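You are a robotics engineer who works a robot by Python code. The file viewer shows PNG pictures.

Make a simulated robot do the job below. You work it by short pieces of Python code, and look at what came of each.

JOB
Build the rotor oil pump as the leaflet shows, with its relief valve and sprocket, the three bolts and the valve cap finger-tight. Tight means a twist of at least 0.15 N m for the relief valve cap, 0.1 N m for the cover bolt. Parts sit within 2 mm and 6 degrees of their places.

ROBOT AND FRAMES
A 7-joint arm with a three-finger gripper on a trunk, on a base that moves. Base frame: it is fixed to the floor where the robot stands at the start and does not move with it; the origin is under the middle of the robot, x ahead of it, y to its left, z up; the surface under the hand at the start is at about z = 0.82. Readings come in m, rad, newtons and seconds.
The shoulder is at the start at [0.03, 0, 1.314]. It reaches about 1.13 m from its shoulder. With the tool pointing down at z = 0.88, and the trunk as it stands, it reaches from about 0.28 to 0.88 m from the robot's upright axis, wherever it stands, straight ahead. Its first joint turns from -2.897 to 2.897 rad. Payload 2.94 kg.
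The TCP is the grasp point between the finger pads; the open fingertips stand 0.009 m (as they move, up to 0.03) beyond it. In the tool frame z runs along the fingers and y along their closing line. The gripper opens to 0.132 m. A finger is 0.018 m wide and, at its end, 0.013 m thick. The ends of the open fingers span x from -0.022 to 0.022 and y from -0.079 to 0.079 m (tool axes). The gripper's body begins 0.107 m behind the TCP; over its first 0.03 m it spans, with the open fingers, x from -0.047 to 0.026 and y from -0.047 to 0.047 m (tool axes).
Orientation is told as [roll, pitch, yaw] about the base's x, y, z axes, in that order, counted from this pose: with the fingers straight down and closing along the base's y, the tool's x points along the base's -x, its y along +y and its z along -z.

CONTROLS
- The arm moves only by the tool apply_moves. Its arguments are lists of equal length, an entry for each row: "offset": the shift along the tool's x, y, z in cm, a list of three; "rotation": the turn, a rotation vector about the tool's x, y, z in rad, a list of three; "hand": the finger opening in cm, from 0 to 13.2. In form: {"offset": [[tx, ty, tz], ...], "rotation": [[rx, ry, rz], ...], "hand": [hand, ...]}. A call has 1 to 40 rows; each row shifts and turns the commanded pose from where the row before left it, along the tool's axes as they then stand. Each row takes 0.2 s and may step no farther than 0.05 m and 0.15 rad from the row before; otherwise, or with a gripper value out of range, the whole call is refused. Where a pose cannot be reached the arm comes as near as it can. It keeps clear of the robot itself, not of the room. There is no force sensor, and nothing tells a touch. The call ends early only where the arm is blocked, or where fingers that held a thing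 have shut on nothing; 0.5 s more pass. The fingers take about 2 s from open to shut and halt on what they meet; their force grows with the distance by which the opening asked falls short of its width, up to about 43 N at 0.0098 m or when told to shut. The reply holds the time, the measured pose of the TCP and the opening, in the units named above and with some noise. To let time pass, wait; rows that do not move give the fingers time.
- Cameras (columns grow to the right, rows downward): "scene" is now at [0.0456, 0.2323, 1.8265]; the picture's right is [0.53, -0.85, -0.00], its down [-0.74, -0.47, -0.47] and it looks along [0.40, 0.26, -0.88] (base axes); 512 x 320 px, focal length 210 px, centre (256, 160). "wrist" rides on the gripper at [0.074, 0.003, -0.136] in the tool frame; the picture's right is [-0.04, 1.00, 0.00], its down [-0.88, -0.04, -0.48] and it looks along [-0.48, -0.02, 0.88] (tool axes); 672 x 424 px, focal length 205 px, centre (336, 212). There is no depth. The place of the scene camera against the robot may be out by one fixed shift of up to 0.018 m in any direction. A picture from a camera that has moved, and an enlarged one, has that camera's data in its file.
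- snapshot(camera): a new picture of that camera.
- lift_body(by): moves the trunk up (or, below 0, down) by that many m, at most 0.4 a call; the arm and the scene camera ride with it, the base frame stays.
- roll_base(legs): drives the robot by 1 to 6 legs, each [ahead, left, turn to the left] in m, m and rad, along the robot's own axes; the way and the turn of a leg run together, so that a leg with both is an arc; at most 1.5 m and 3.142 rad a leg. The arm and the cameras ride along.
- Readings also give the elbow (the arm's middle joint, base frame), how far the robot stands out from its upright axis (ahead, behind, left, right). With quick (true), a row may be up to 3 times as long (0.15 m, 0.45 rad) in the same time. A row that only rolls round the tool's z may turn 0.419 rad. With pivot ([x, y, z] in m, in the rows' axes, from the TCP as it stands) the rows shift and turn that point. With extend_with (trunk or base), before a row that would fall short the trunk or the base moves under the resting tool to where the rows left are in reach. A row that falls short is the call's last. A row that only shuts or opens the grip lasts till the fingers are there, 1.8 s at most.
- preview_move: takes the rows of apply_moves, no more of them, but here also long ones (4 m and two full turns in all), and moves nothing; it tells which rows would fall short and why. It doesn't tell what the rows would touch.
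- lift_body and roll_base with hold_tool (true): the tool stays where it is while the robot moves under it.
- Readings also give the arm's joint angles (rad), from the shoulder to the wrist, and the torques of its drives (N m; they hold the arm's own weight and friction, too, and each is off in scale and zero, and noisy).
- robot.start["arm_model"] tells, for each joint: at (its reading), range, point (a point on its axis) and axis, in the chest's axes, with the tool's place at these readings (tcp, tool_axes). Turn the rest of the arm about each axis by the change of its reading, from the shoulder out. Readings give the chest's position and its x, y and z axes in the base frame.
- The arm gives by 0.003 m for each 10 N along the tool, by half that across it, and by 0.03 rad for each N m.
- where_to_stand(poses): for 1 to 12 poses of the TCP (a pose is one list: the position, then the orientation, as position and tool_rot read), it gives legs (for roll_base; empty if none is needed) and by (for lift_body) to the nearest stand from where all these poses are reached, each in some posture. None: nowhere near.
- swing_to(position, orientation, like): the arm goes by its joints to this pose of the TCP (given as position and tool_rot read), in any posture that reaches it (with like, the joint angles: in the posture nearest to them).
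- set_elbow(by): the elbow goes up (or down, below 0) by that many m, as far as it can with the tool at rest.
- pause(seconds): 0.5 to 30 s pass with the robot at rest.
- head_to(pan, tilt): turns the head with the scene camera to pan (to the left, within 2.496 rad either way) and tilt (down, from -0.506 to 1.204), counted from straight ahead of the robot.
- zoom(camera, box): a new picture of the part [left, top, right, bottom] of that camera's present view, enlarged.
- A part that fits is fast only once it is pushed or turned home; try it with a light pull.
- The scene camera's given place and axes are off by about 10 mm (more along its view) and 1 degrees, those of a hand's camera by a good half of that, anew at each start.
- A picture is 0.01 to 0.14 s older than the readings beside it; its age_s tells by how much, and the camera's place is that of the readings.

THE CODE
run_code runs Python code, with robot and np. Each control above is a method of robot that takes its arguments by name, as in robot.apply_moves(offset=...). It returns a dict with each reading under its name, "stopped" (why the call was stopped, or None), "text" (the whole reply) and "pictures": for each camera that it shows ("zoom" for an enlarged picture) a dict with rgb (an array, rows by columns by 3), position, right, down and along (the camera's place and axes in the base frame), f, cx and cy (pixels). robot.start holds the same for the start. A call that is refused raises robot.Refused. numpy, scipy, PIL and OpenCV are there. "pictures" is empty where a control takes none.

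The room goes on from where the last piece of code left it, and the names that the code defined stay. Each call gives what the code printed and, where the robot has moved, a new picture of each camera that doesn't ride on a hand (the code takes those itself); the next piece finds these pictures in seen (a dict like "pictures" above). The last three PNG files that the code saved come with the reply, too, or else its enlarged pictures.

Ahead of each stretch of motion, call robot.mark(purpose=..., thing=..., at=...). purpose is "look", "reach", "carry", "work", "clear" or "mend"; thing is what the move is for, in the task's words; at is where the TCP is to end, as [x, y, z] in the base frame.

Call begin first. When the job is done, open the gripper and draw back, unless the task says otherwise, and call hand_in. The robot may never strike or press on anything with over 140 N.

Request:
begin()

```text
The code runs in /workdir/runs/start0.
clock: 0.0
position: [0.5006, -0.196, 1.1089]
tool_rot: [0.0, 0.003, 0.001]
width: 0.1319
joint angles: [0.398, 0.176, 0.531, 1.766, 0.002, 0.667, -0.398]
joint torques: [-0.82, -20.87, -22.07, -11.34, 0.08, -0.3, -0.06]
elbow: [0.2282, -0.0821, 1.6773]
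trunk travel left (down, up): [-0.377, 0.163]
robot x, y, heading: [0.0014, 0.0007, 0.005]
stands out: [0.565, 0.27, 0.307, 0.284]
chest position: [0.006, -0.002, 1.3128]
chest axes: [[1.0, 0.0, -0.004], [0.0, 1.0, 0.0005], [0.004, -0.0005, 1.0]]
head pan, tilt: [0.564, 1.073]
at 0 s; pictures: scene
```

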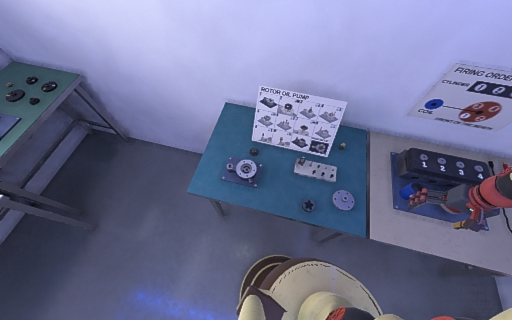

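```python
import json
from PIL import Image
s=robot.start
print({k:v for k,v in s.items() if k not in('pictures','text')})
p=s['pictures']['scene']; print({k:v for k,v in p.items() if k!='rgb'})
z=robot.zoom(camera='scene',box=[245,80,355,160]); print({k:(v if k!='rgb' else v.shape) for k,v in z['pictures']['zoom'].items()})
z=robot.zoom(camera='scene',box=[200,130,370,225])
```

```text
{'stopped': None, 'clock': 0.0, 'position': [0.5006, -0.196, 1.1089], 'tool_rot': [0.0, 0.003, 0.001], 'width': 0.1319, 'joint angles': [0.398, 0.176, 0.531, 1.766, 0.002, 0.667, -0.398], 'joint torques': [-0.82, -20.87, -22.07, -11.34, 0.08, -0.3, -0.06], 'elbow': [0.2282, -0.0821, 1.6773], 'trunk travel left (down, up)': [-0.377, 0.163], 'robot x, y, heading': [0.0014, 0.0007, 0.005], 'stands out': [0.565, 0.27, 0.307, 0.284], 'chest position': [0.006, -0.002, 1.3128], 'chest axes': [[1.0, 0.0, -0.004], [0.0, 1.0, 0.0005], [0.004, -0.0005, 1.0]], 'head pan, tilt': [0.564, 1.073], 'arm_model': {'at': [0.39741, 0.17628, 0.53041, 1.76575, 0.00175, 0.66637, -0.39881], 'range': [[-2.86234, 2.86234], [-1.46608, 2.05949], [-0.45379, 1.65806], [0.03491, 2.56563], [-2.86234, 2.86234], [-2.00713, 2.00713], [-3.00197, 3.00197]], 'point': [[0.0254, 0.0005, -0.1768], [0.0247, 0.0006, 0.0012], [0.06, -0.0145, 0.2215], [0.2225, -0.0828, 0.3652], [0.3284, -0.1272, 0.2878], [0.4898, -0.1947, 0.0683], [0.4903, -0.1948, -0.0017]], 'axis': [[0.004, -0.0005, -1.0], [0.3871, 0.922, 0.0011], [0.3871, 0.922, 0.0011], [0.3871, 0.922, 0.0011], [0.5751, -0.2405, -0.7819], [0.3883, 0.9215, 0.0022], [0.007, -0.0005, -1.0]], 'slides': [False, False, False, False, False, False, False], 'tcp': [0.4917, -0.1949, -0.1997], 'tool_axes': [[-1.0, 0.0, -0.007], [0.0, 1.0, -0.0005], [0.007, -0.0005, -1.0]]}}
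{'position': array([0.0456, 0.2323, 1.8265]), 'right': array([ 0.5341, -0.8454, -0.0025]), 'down': array([-0.7447, -0.4691, -0.4748]), 'along': array([ 0.4002,  0.2555, -0.8801]), 'f': 210.4, 'cx': 256.0, 'cy': 160.0, 'age_s': 0.031}
{'position': array([0.0456, 0.2323, 1.8265]), 'right': array([ 0.5341, -0.8454, -0.0025]), 'down': array([-0.7447, -0.4691, -0.4748]), 'along': array([ 0.4002,  0.2555, -0.8801]), 'f': 841.7, 'cx': 80.0, 'cy': 320.0, 'age_s': 0.031, 'rgb': (320, 512, 3)}
at 0 s; pictures: 002_zoom.png, 003_zoom.png
```

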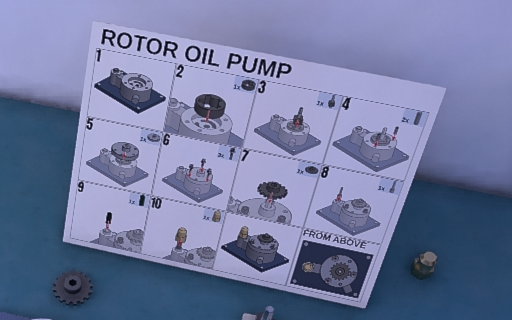

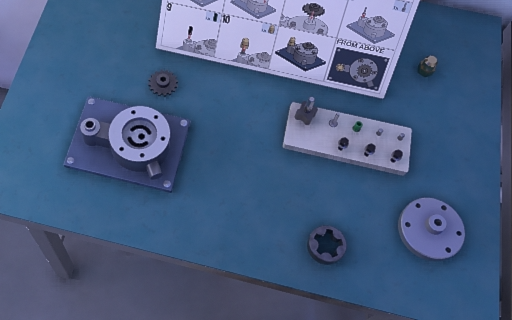

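```python
import cv2
def zm(cx,cy,w=84,cam='scene',name=None,up=2):
    asp = 320/512 if cam=='scene' else 424/672
    h=w*asp
    z=robot.zoom(camera=cam,box=[cx-w/2,cy-h/2,cx+w/2,cy+h/2])['pictures']['zoom']
    if name:
        Image.fromarray(cv2.resize(z['rgb'],None,fx=up,fy=up,interpolation=cv2.INTER_CUBIC)).save(name)
    return z
a=zm(280,105,60,name='a.png');b=zm(322,115,60,name='b.png');c=zm(275,132,60,name='c.png')
print(a['f'],a['cx'],a['cy'],a['rgb'].shape)
```

```text
1790.9 51.7 628.1 (320, 512, 3)
at 0 s; pictures: a.png, b.png, c.png
```

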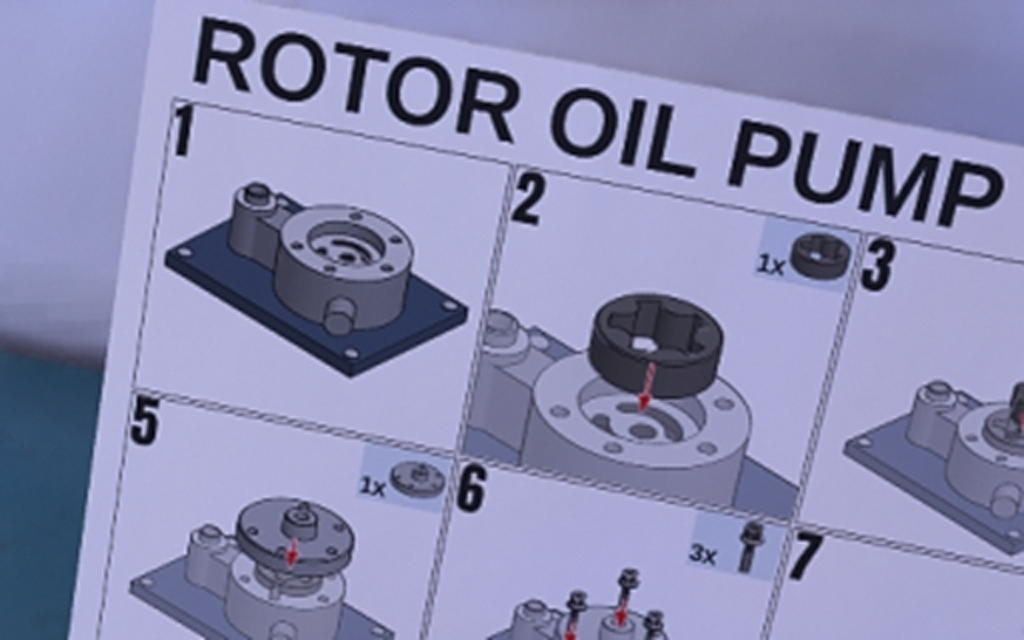

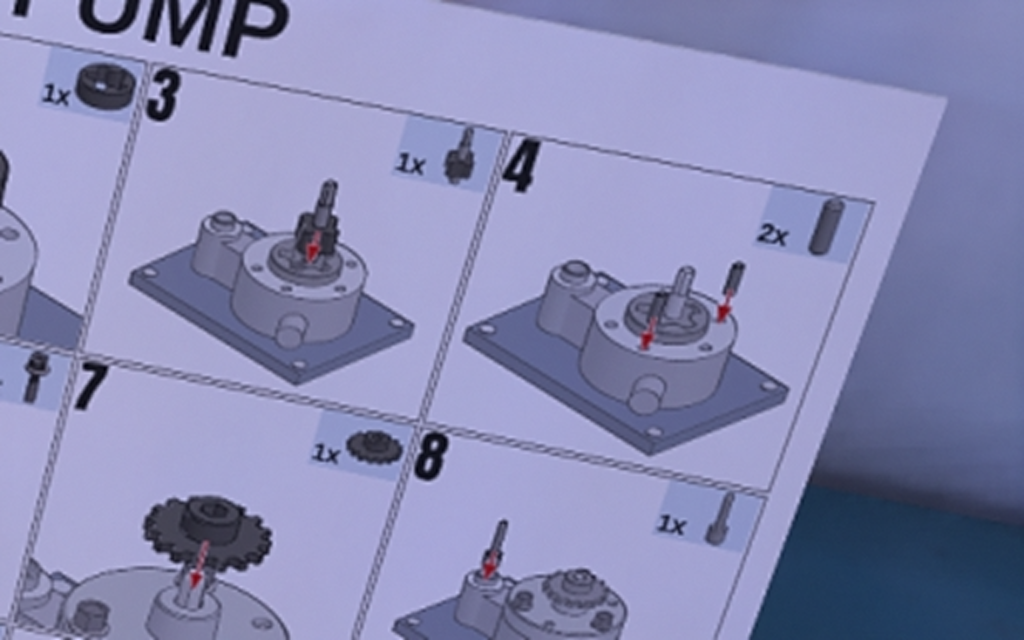

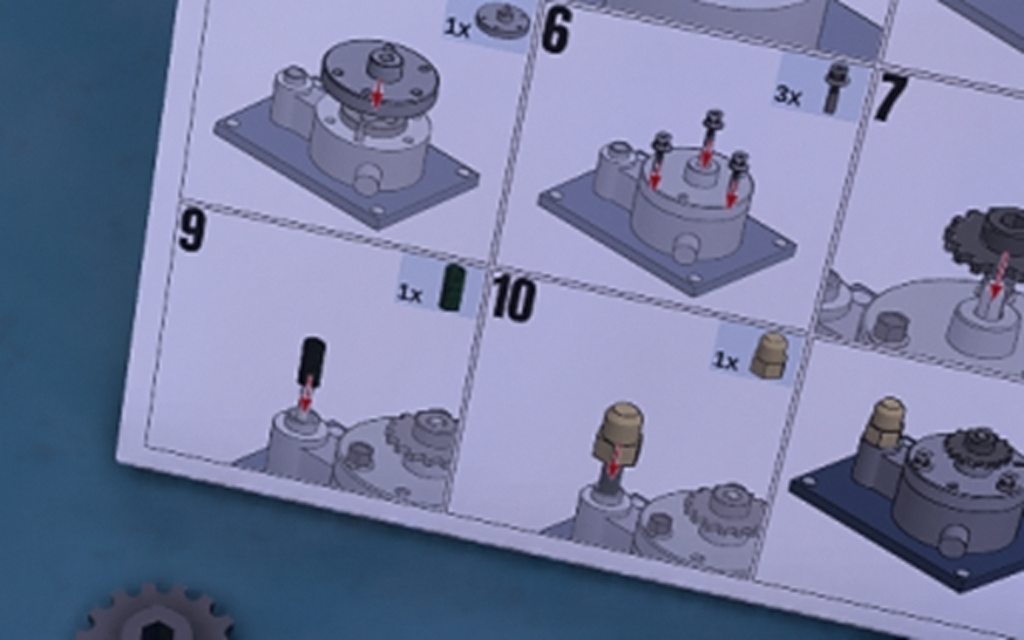

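```python
a=zm(315,141,50,name='a.png');b=zm(243,168,60,name='b.png');c=zm(318,168,60,name='c.png')
```

```text
at 0 s; pictures: a.png, b.png, c.png
```

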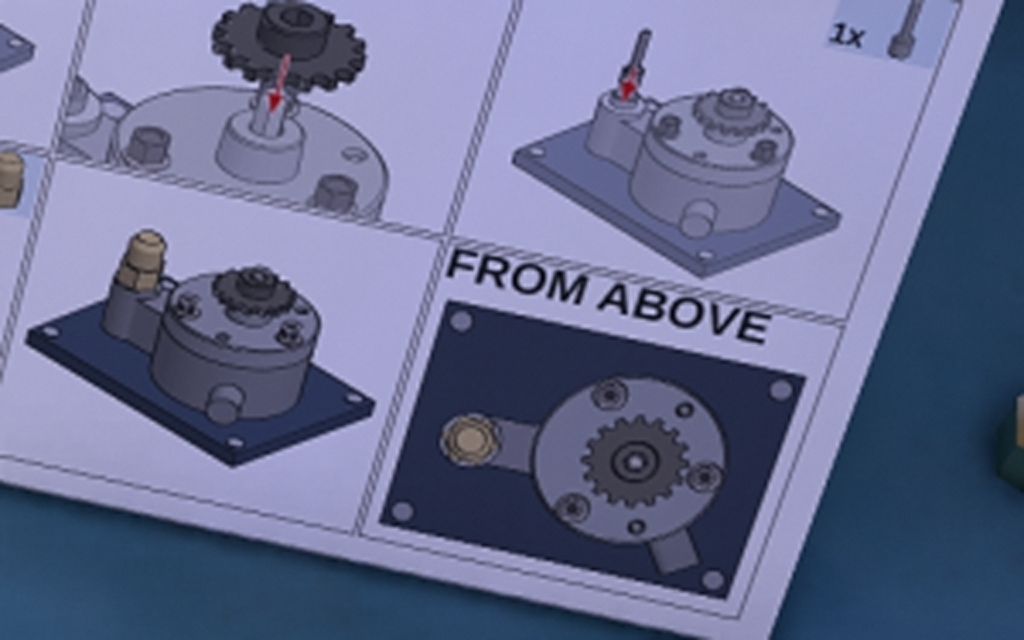

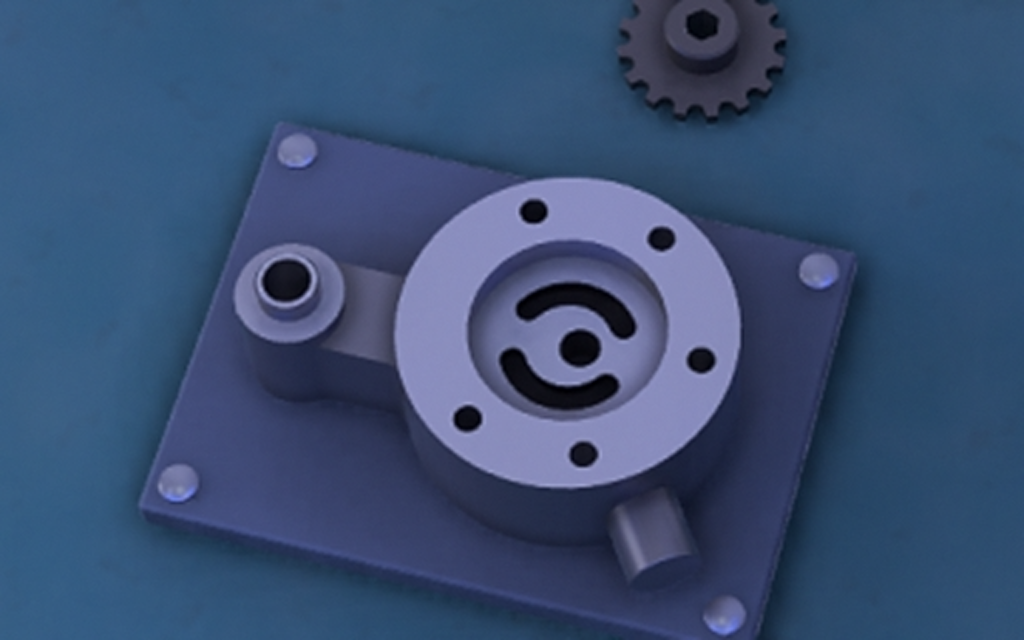

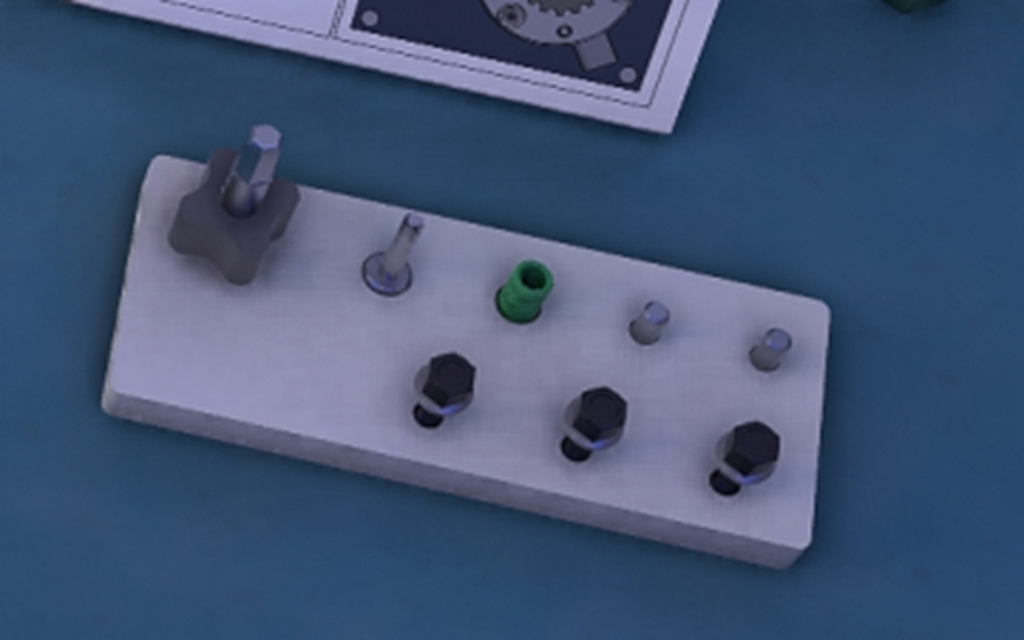

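```python
a=zm(326,202,64,name='a.png');b=zm(342,147,40,name='b.png')
w=robot.snapshot(camera='wrist')['pictures']['wrist'];Image.fromarray(w['rgb']).save('c.png');print({k:v for k,v in w.items() if k!='rgb'})
```

```text
{'position': array([ 0.4264, -0.1928,  1.2437]), 'right': array([ 4.320e-02,  9.991e-01, -4.000e-04]), 'down': array([ 0.8786, -0.0377,  0.4761]), 'along': array([ 0.4757, -0.0208, -0.8793]), 'f': 204.9, 'cx': 336.0, 'cy': 212.0, 'age_s': 0.041}
at 0 s; pictures: a.png, b.png, c.png
```

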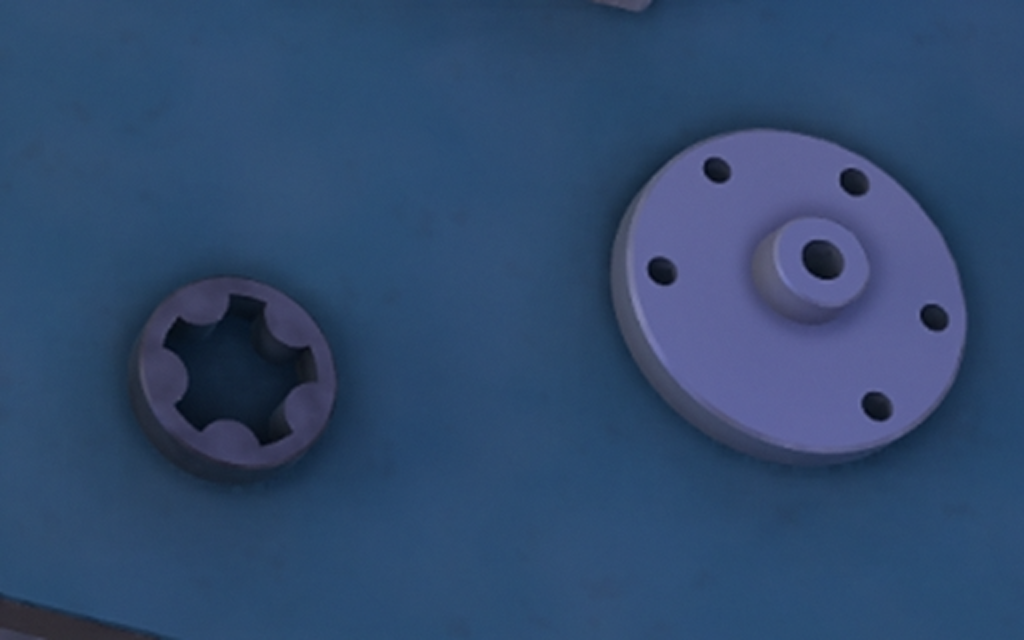

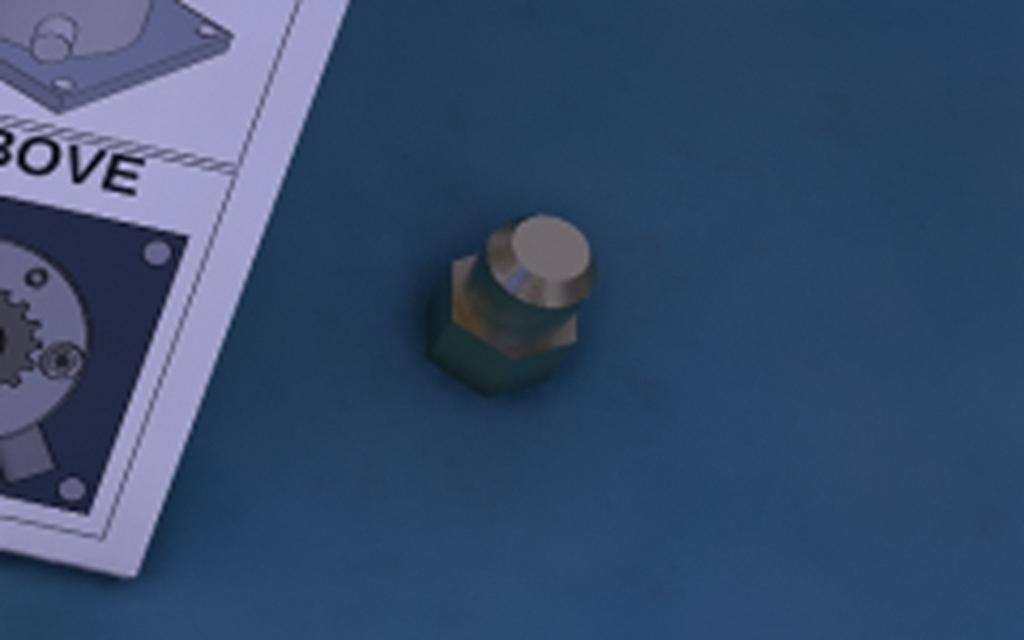

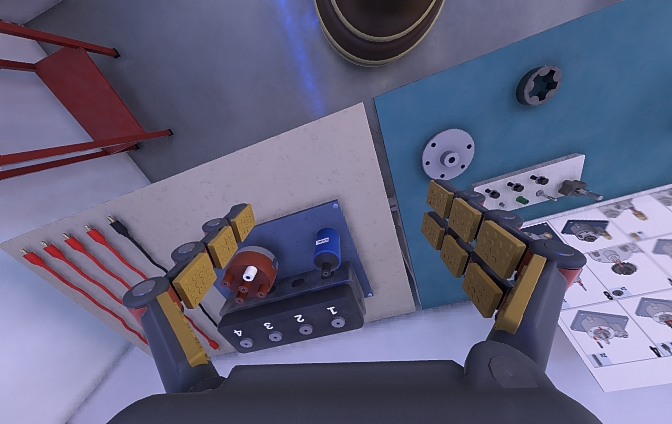

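```python
from scipy.spatial.transform import Rotation as Rot
np.set_printoptions(precision=4,suppress=True,linewidth=150)
def ray(p,u,v):
    d=np.array(p['along'])+np.array(p['right'])*(u-p['cx'])/p['f']+np.array(p['down'])*(v-p['cy'])/p['f']
    return np.array(p['position']),d/np.linalg.norm(d)
def onz(p,u,v,z):
    o,d=ray(p,u,v); return o+d*(z-o[2])/d[2]
def proj(p,X):
    d=np.array(X)-np.array(p['position']); 
    return np.stack([p['cx']+p['f']*(d@p['right'])/(d@p['along']),p['cy']+p['f']*(d@p['down'])/(d@p['along'])],-1)
def tri(rs):
    A=np.zeros((3,3));b=np.zeros(3)
    for o,d in rs:
        M=np.eye(3)-np.outer(d,d);A+=M;b+=M@o
    X=np.linalg.solve(A,b)
    return X,[np.linalg.norm(np.cross(X-o,d)) for o,d in rs]
S0=s['pictures']['scene'];W0=w
for n,(u,v,z) in dict(t1=(226,102,.82),t2=(187,191,.82),t3=(366,238,.82),t4=(367,130,.82),house=(246.3,168.7,.87),valve=(229.8,165.7,.88),spr=(254,151,.83),outer=(308.7,205.2,.84),cover=(345,198.5,.85),inner=(302,161,.86),cap=(343,146,.84),bolt3=(332.5,175.5,.86),l1=(250.7,140.3,.82),l2=(327.4,157,.82)).items():
    print(n,onz(S0,u,v,z))
print(tri([ray(S0,345.4,198.2),ray(W0,451,160)]))
print(tri([ray(S0,308.9,205.2),ray(W0,543,86)]))
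print(tri([ray(S0,366,238),ray(W0,374,98)]))
print(tri([ray(S0,367,130),ray(W0,422,310)]))
print(tri([ray(S0,347.5,101.8),ray(W0,604,392)]))
a=zm(450,230,260,'wrist','a.png');b=zm(200,260,260,'wrist','b.png')
```

```text
t1 [0.757  0.9115 0.82  ]
t2 [0.1679 0.7239 0.82  ]
t3 [ 0.4295 -0.1107  0.82  ]
t4 [1.0205 0.0794 0.82  ]
house [0.4122 0.5248 0.87  ]
valve [0.378  0.6014 0.88  ]
spr [0.5405 0.561  0.83  ]
outer [0.421  0.1751 0.84  ]
cover [0.5397 0.0427 0.85  ]
inner [0.6076 0.3072 0.86  ]
cap [0.8243 0.1593 0.84  ]
bolt3 [0.6149 0.1411 0.86  ]
l1 [0.5954 0.6186 0.82  ]
l2 [0.7273 0.2039 0.82  ]
(array([0.5462, 0.0368, 0.8306]), [np.float64(0.005454463101375258), np.float64(0.005454463101375486)])
(array([0.4229, 0.1717, 0.8247]), [np.float64(0.004554804270535237), np.float64(0.004554804270535391)])
(array([ 0.4292, -0.1184,  0.8077]), [np.float64(0.006041991280083908), np.float64(0.006041991280083932)])
(array([1.0564, 0.0725, 0.7892]), [np.float64(0.004702955101260529), np.float64(0.004702955101260665)])
(array([0.8838, 0.249 , 1.0797]), [np.float64(0.0023097822917090786), np.float64(0.0023097822917093895)])
at 0 s; pictures: a.png, b.png
```

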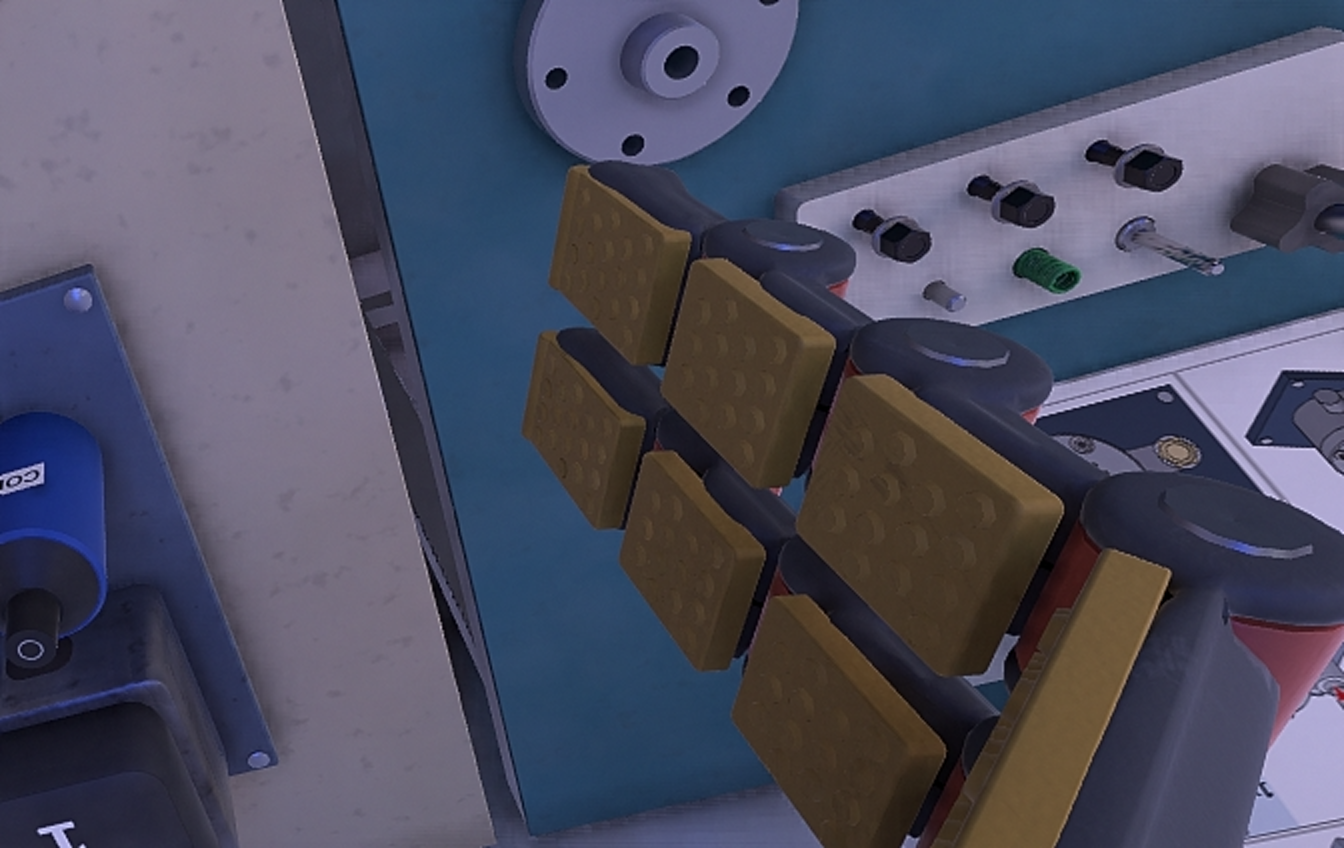

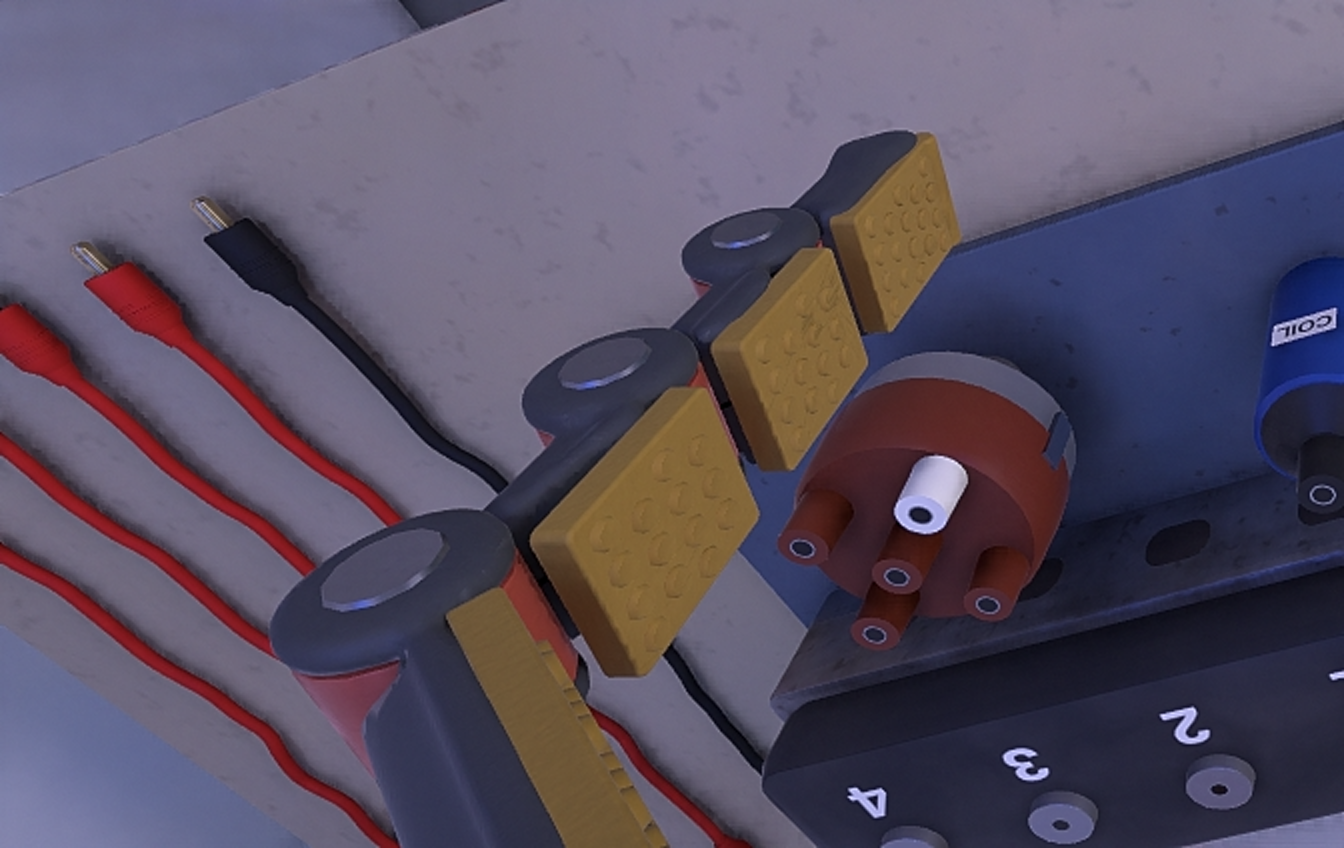

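```python
import time
t=time.time()
for i in range(5):
    r=robot.snapshot(camera='wrist');p=r['pictures']['wrist'];print(p['position'],p['along'],p['right'],r.get('position'),r.get('tool_rot'),r.get('clock'))
print(r.keys(),r['text'],time.time()-t)
r=robot.preview_move(offset=[[0,0,0]],rotation=[[0,0,0]],hand=[13.2]);print(r)
print([x for x in dir(robot) if not x.startswith('_')])
print(robot.where_to_stand(poses=[[0.83,0.155,0.83,0,0,0.3],[0.55,0.57,0.82,0,0,0.3],[0.42,0.17,0.82,0,0,0],[0.38,0.6,0.98,0,0,0],[0.83,0.155,0.95,0,0,0.3]]))
```

```text
[ 0.4264 -0.1928  1.2437] [ 0.4757 -0.0208 -0.8793] [ 0.0432  0.9991 -0.0004] None None None
[ 0.4264 -0.1928  1.2437] [ 0.4757 -0.0208 -0.8793] [ 0.0432  0.9991 -0.0004] None None None
[ 0.4264 -0.1928  1.2437] [ 0.4757 -0.0208 -0.8793] [ 0.0432  0.9991 -0.0004] None None None
[ 0.4264 -0.1928  1.2437] [ 0.4757 -0.0208 -0.8793] [ 0.0432  0.9991 -0.0004] None None None
[ 0.4264 -0.1928  1.2437] [ 0.4757 -0.0208 -0.8793] [ 0.0432  0.9991 -0.0004] None None None
dict_keys(['stopped', 'text', 'taken', 'pictures']) taken 1.4177091121673584
{'stopped': None, 'text': 'every row is in reach', 'every row is in reach': '', 'pictures': {}}
['Refused', 'start']
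{'stopped': None, 'text': 'legs: [[0.15, 0.075, 0.0]]\nby: 0.0', 'legs': [[0.15, 0.075, 0.0]], 'by': 0.0, 'pictures': {}}
at 0 s; pictures: scene
```

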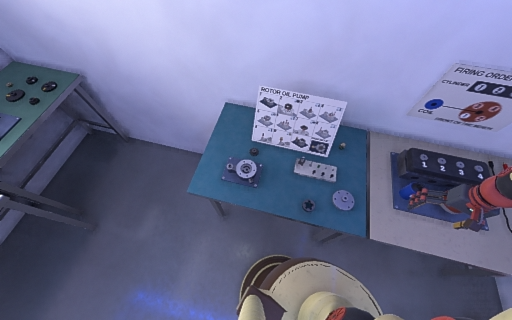

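```python
R0=np.diag([-1.,1,-1])
def Rof(rpy): return Rot.from_euler('xyz',rpy).as_matrix()@R0
def rpyof(R): return Rot.from_matrix(R@R0.T).as_euler('xyz')
def Ry(yaw): return Rof([0,0,yaw])
CP=np.array(s['position']);CR=Rof([0,0,0]);CH=13.2
def rows_from(poses,P=None,R=None):
    P=CP.copy() if P is None else P;R=CR.copy() if R is None else R
    off=[];rot=[];hand=[]
    for p,r,h in poses:
        off.append((R.T@(np.array(p)-P)*100).tolist());rot.append(Rot.from_matrix(R.T@r).as_rotvec().tolist());hand.append(float(h));P=np.array(p);R=r
    return dict(offset=off,rotation=rot,hand=hand)
for n,p,y in [('cap',[.835,.152,.83],.3),('caphi',[.835,.152,.95],.3),('spr',[.55,.57,.82],.3),('outer',[.42,.17,.82],0),('valve',[.38,.6,.98],0),('valve',[.38,.6,.88],0),('inner',[.62,.31,.86],0)]:
    print(n,robot.preview_move(**rows_from([(p,Ry(y),13.2)]))['text'])
```

```text
cap every row is in reach
caphi every row is in reach
spr every row is in reach
outer every row is in reach
valve every row is in reach
valve every row is in reach
inner every row is in reach
at 0 s; pictures: scene
```

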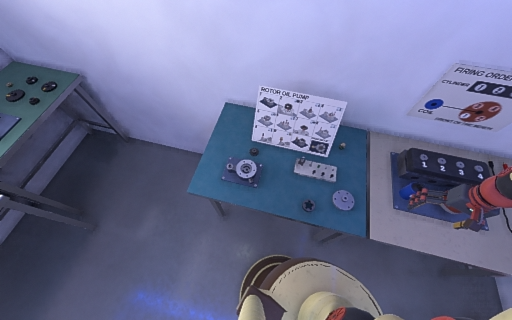

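```python
import pickle,os
BASE={'scene':dict(f=210.4,cx=256,cy=160,W=512,H=320),'wrist':dict(f=204.9,cx=336,cy=212,W=672,H=424)}
VIEWS={}
def mosaic(cam,box=None,k=6,name=None,n=1):
    B=BASE[cam];W,H=B['W'],B['H']
    if box is None: box=[0,0,W,H]
    l,t,r_,b=[int(round(x)) for x in box];l=max(l,0);t=max(t,0);r_=min(r_,W);b=min(b,H)
    tw,th=W/k,H/k
    nx=max(1,int(np.ceil((r_-l-tw)/(tw-3)))+1);ny=max(1,int(np.ceil((b-t-th)/(th-3)))+1)
    xs=np.linspace(l,r_-tw,nx) if nx>1 else [min(max((l+r_-tw)/2,0),W-tw)]
    ys=np.linspace(t,b-th,ny) if ny>1 else [min(max((t+b-th)/2,0),H-th)]
    F=B['f']*k;CX=(B['cx']-l)*k;CY=(B['cy']-t)*k;OW=(r_-l)*k;OH=(b-t)*k
    acc=np.zeros((OH,OW,3),np.float32);wt=np.zeros((OH,OW),np.float32)
    for y in ys:
        for x in xs:
            for _ in range(n):
                z=robot.zoom(camera=cam,box=[float(x),float(y),float(x+tw),float(y+th)])['pictures']['zoom']
                a=F/z['f'];M=np.array([[a,0,CX-0.5+a*(0.5-z['cx'])],[0,a,CY-0.5+a*(0.5-z['cy'])]])
                m=np.full(z['rgb'].shape[:2],1e-3,np.float32);m[3:-3,3:-3]=1
                ww=cv2.warpAffine(m,M,(OW,OH),flags=cv2.INTER_LINEAR)
                acc+=cv2.warpAffine(z['rgb'].astype(np.float32),M,(OW,OH),flags=cv2.INTER_CUBIC,borderMode=cv2.BORDER_REPLICATE)*ww[...,None];wt+=ww
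    out={kk:np.array(z[kk]) for kk in('position','right','down','along')}
    out.update(rgb=np.clip(acc/np.maximum(wt,1e-6)[...,None],0,255).astype(np.uint8),f=F,cx=CX,cy=CY,cam=cam,CP=CP.copy(),CR=CR.copy(),read={k_:v for k_,v in LAST.items() if k_ not in('pictures','text')})
    if name:
        VIEWS[name]=out;pickle.dump(out,open(f'v_{name}.pkl','wb'))
    return out
LAST=s
def show(p,box=None,name='a.png',W=1200,grid=0,gamma=1.0,marks=None):
    im=p['rgb'] if isinstance(p,dict) else p
    if box is None: box=[0,0,im.shape[1],im.shape[0]]
    l,t,r_,b=[int(x) for x in box];sc=min(W/(r_-l),1000/(b-t))
    M=np.array([[sc,0,sc*(0.5-l)-0.5],[0,sc,sc*(0.5-t)-0.5]])
    if sc<0.7: im=cv2.GaussianBlur(im,(0,0),0.4/sc)
    o=cv2.warpAffine(im,M,(int((r_-l)*sc),int((b-t)*sc)),flags=cv2.INTER_CUBIC)
    if gamma!=1: o=(255*(o/255.)**gamma).astype(np.uint8)
    if grid:
        for x in range((l//grid+1)*grid,r_,grid):
            X=int((x-l)*sc);cv2.line(o,(X,0),(X,10),(255,255,0),1);cv2.putText(o,str(x),(X+2,22),0,0.4,(255,255,0),1)
            for y in range((t//grid+1)*grid,b,grid): cv2.circle(o,(X,int((y-t)*sc)),1,(255,255,0),-1)
        for y in range((t//grid+1)*grid,b,grid):
            Y=int((y-t)*sc);cv2.line(o,(0,Y),(10,Y),(255,255,0),1);cv2.putText(o,str(y),(12,Y+4),0,0.4,(255,255,0),1)
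    if marks is not None:
        cols=[(255,0,0),(0,255,0),(255,255,0),(0,255,255),(255,0,255),(255,128,0)]
        for i,m in enumerate(marks):
            for u,v in np.atleast_2d(m):
                if abs(u)<1e5 and abs(v)<1e5: cv2.circle(o,(int(((u-l)*sc-.5)*16),int(((v-t)*sc-.5)*16)),20,cols[i%6],-1,cv2.LINE_AA,4)
    Image.fromarray(o).save(name);return sc
t=time.time()
S=mosaic('scene',[180,80,375,245],name='S0',n=3);Wm=mosaic('wrist',name='W0');print(time.time()-t)
show(S,name='a.png',grid=100);show(Wm,[2200,200,4032,1500],name='b.png',grid=100)
```

```text
69.98297619819641
at 0 s; pictures: a.png, b.png
```

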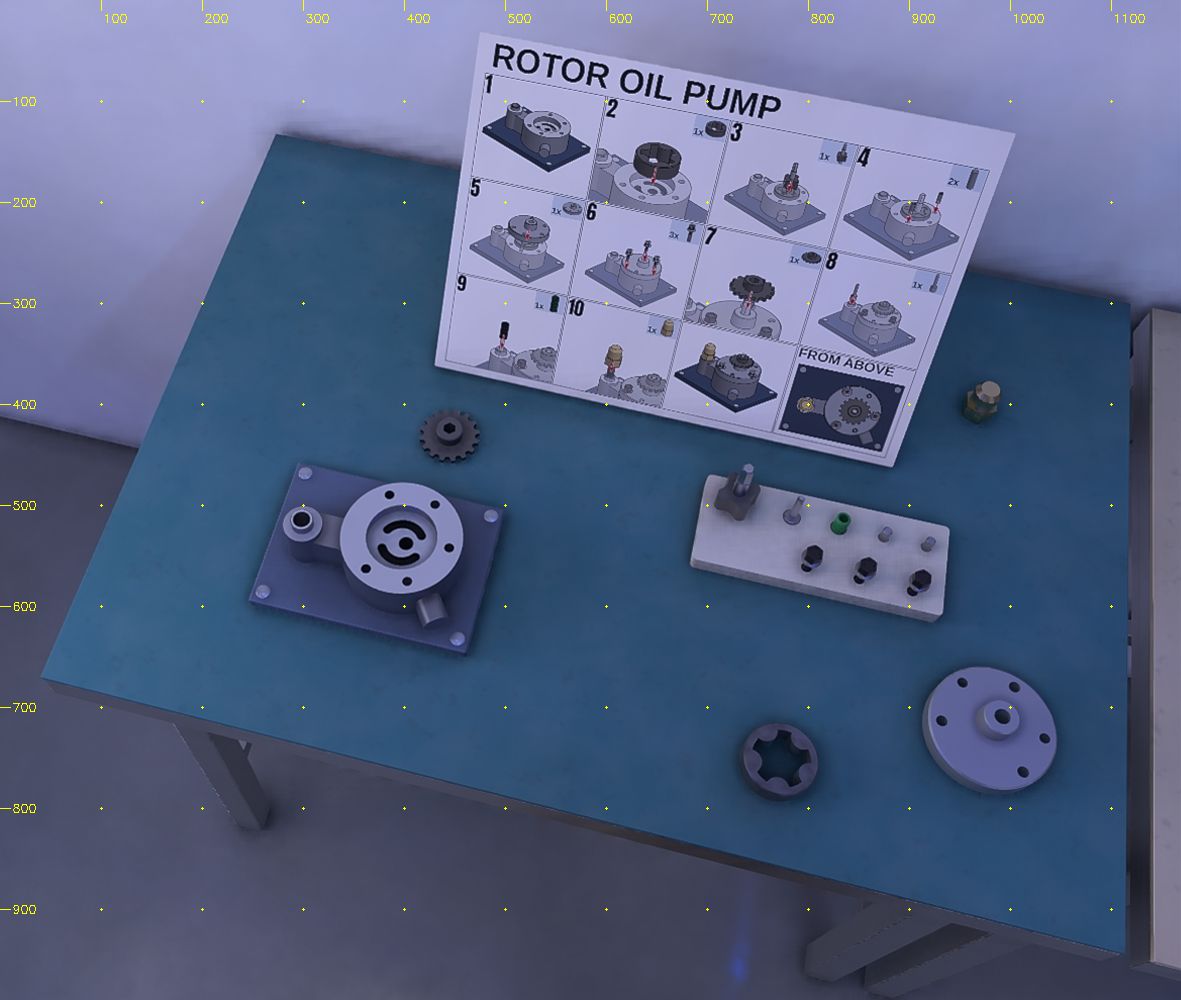

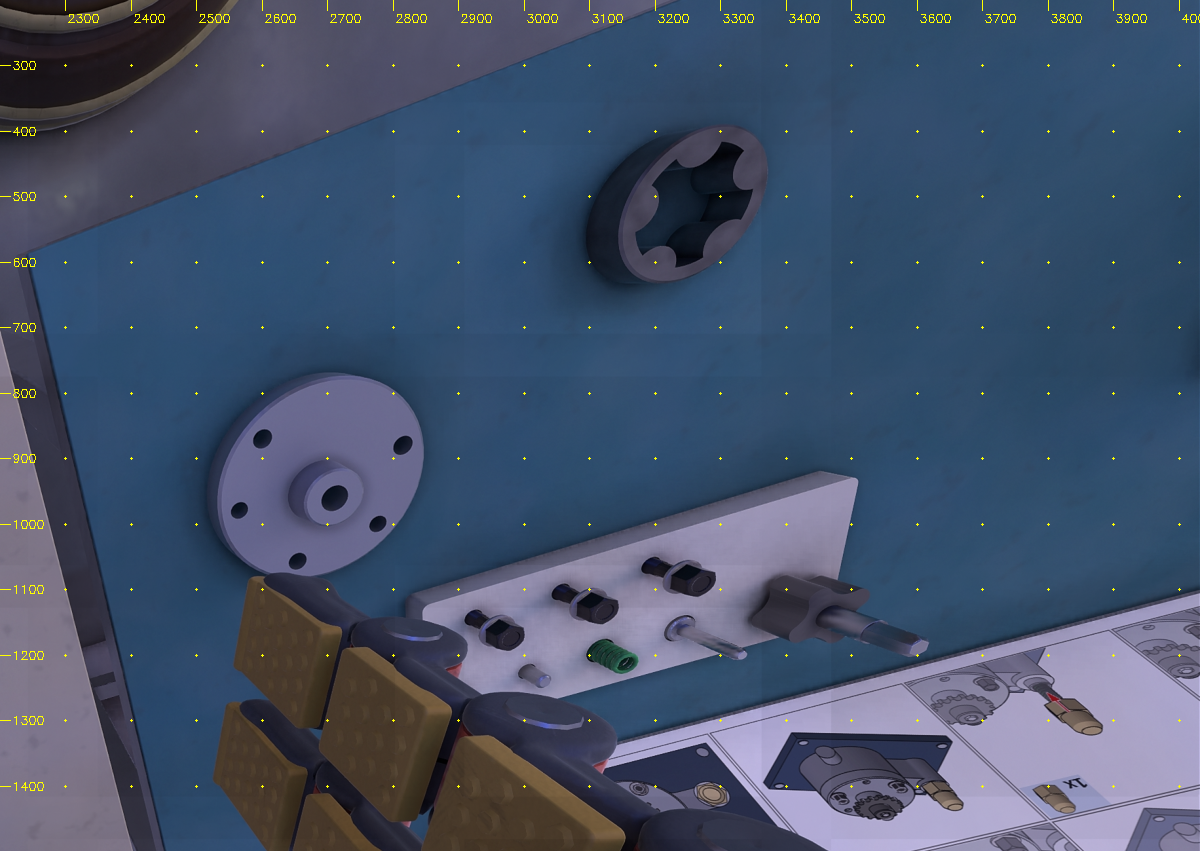

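```python
def ortho(p,c,z,half=0.07,res=0.00015):
    # top view: up=+x, left=+y
    n=int(2*half/res);g=(np.arange(n)+.5)*res-half
    Y,X=np.meshgrid(c[1]-g,c[0]-g)
    uv=proj(p,np.stack([X,Y,np.full_like(X,z)],-1)).astype(np.float32)-.5
    return cv2.remap(p['rgb'],uv[...,0],uv[...,1],cv2.INTER_CUBIC)
im=np.hstack([ortho(S,onz(S,398,532,.86),.86,.075,.00025),ortho(S,onz(S,982,720,.82),.82,.075,.00025)])
Image.fromarray(im).save('a.png')
Image.fromarray(Wm['rgb'][1100:2400,3000:][::-1,::-1]).save('b.png')
show(S,[700,110,990,290],name='c.png')
```

```text
at 0 s; pictures: a.png, b.png, c.png
```

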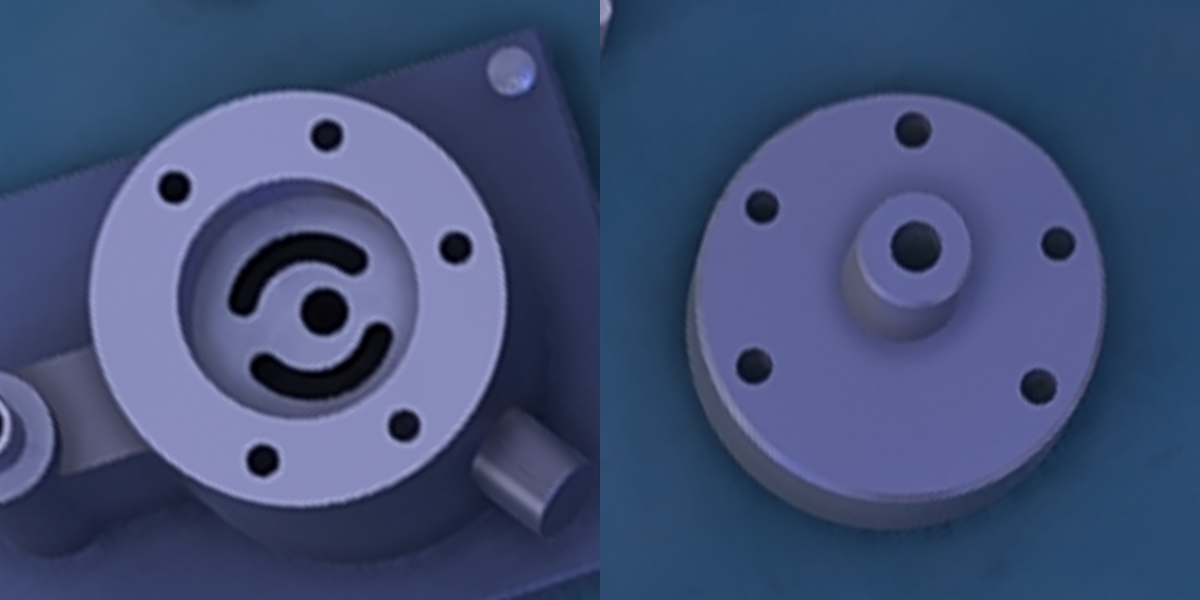

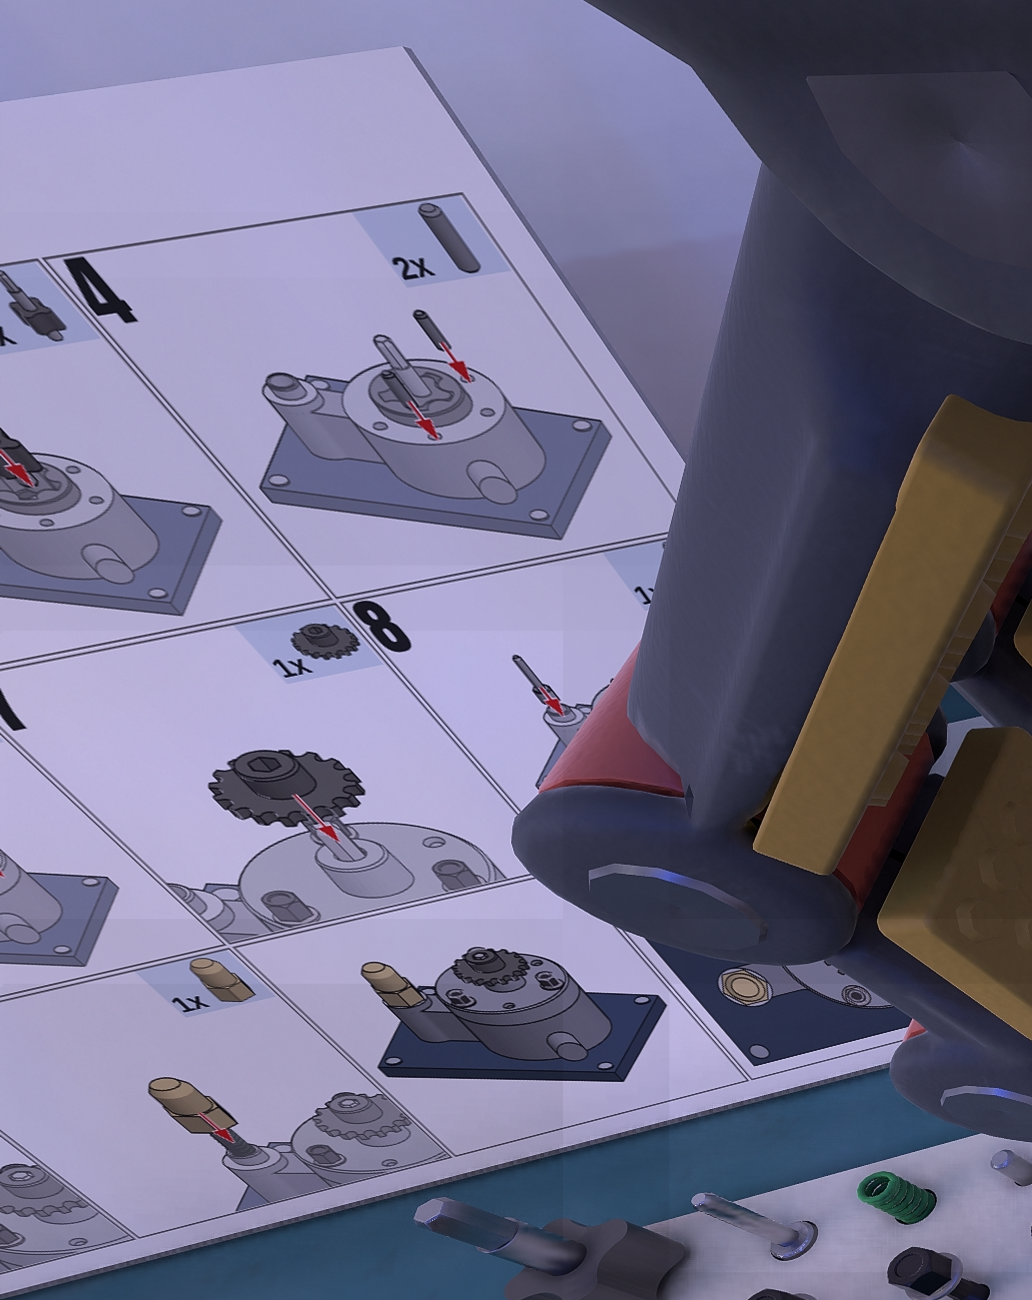

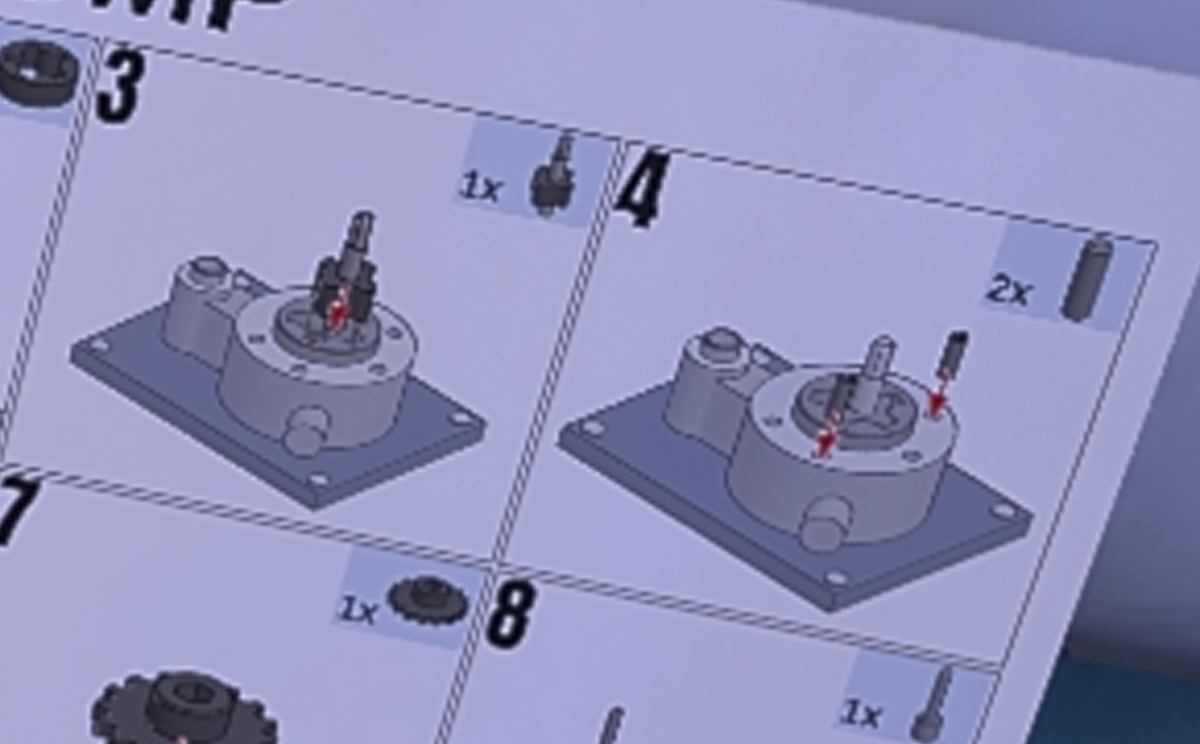

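```python
show(S,[590,130,710,225],name='a.png',grid=10,gamma=0.6)
Image.fromarray(cv2.resize(Wm['rgb'][1100:2400,3000:][::-1,::-1][300:520,300:560],None,fx=4.5,fy=4.5,interpolation=cv2.INTER_CUBIC)).save('b.png')
show(S,[760,345,900,455],name='c.png',grid=10,gamma=0.7)
```

```text
at 0 s; pictures: a.png, b.png, c.png
```

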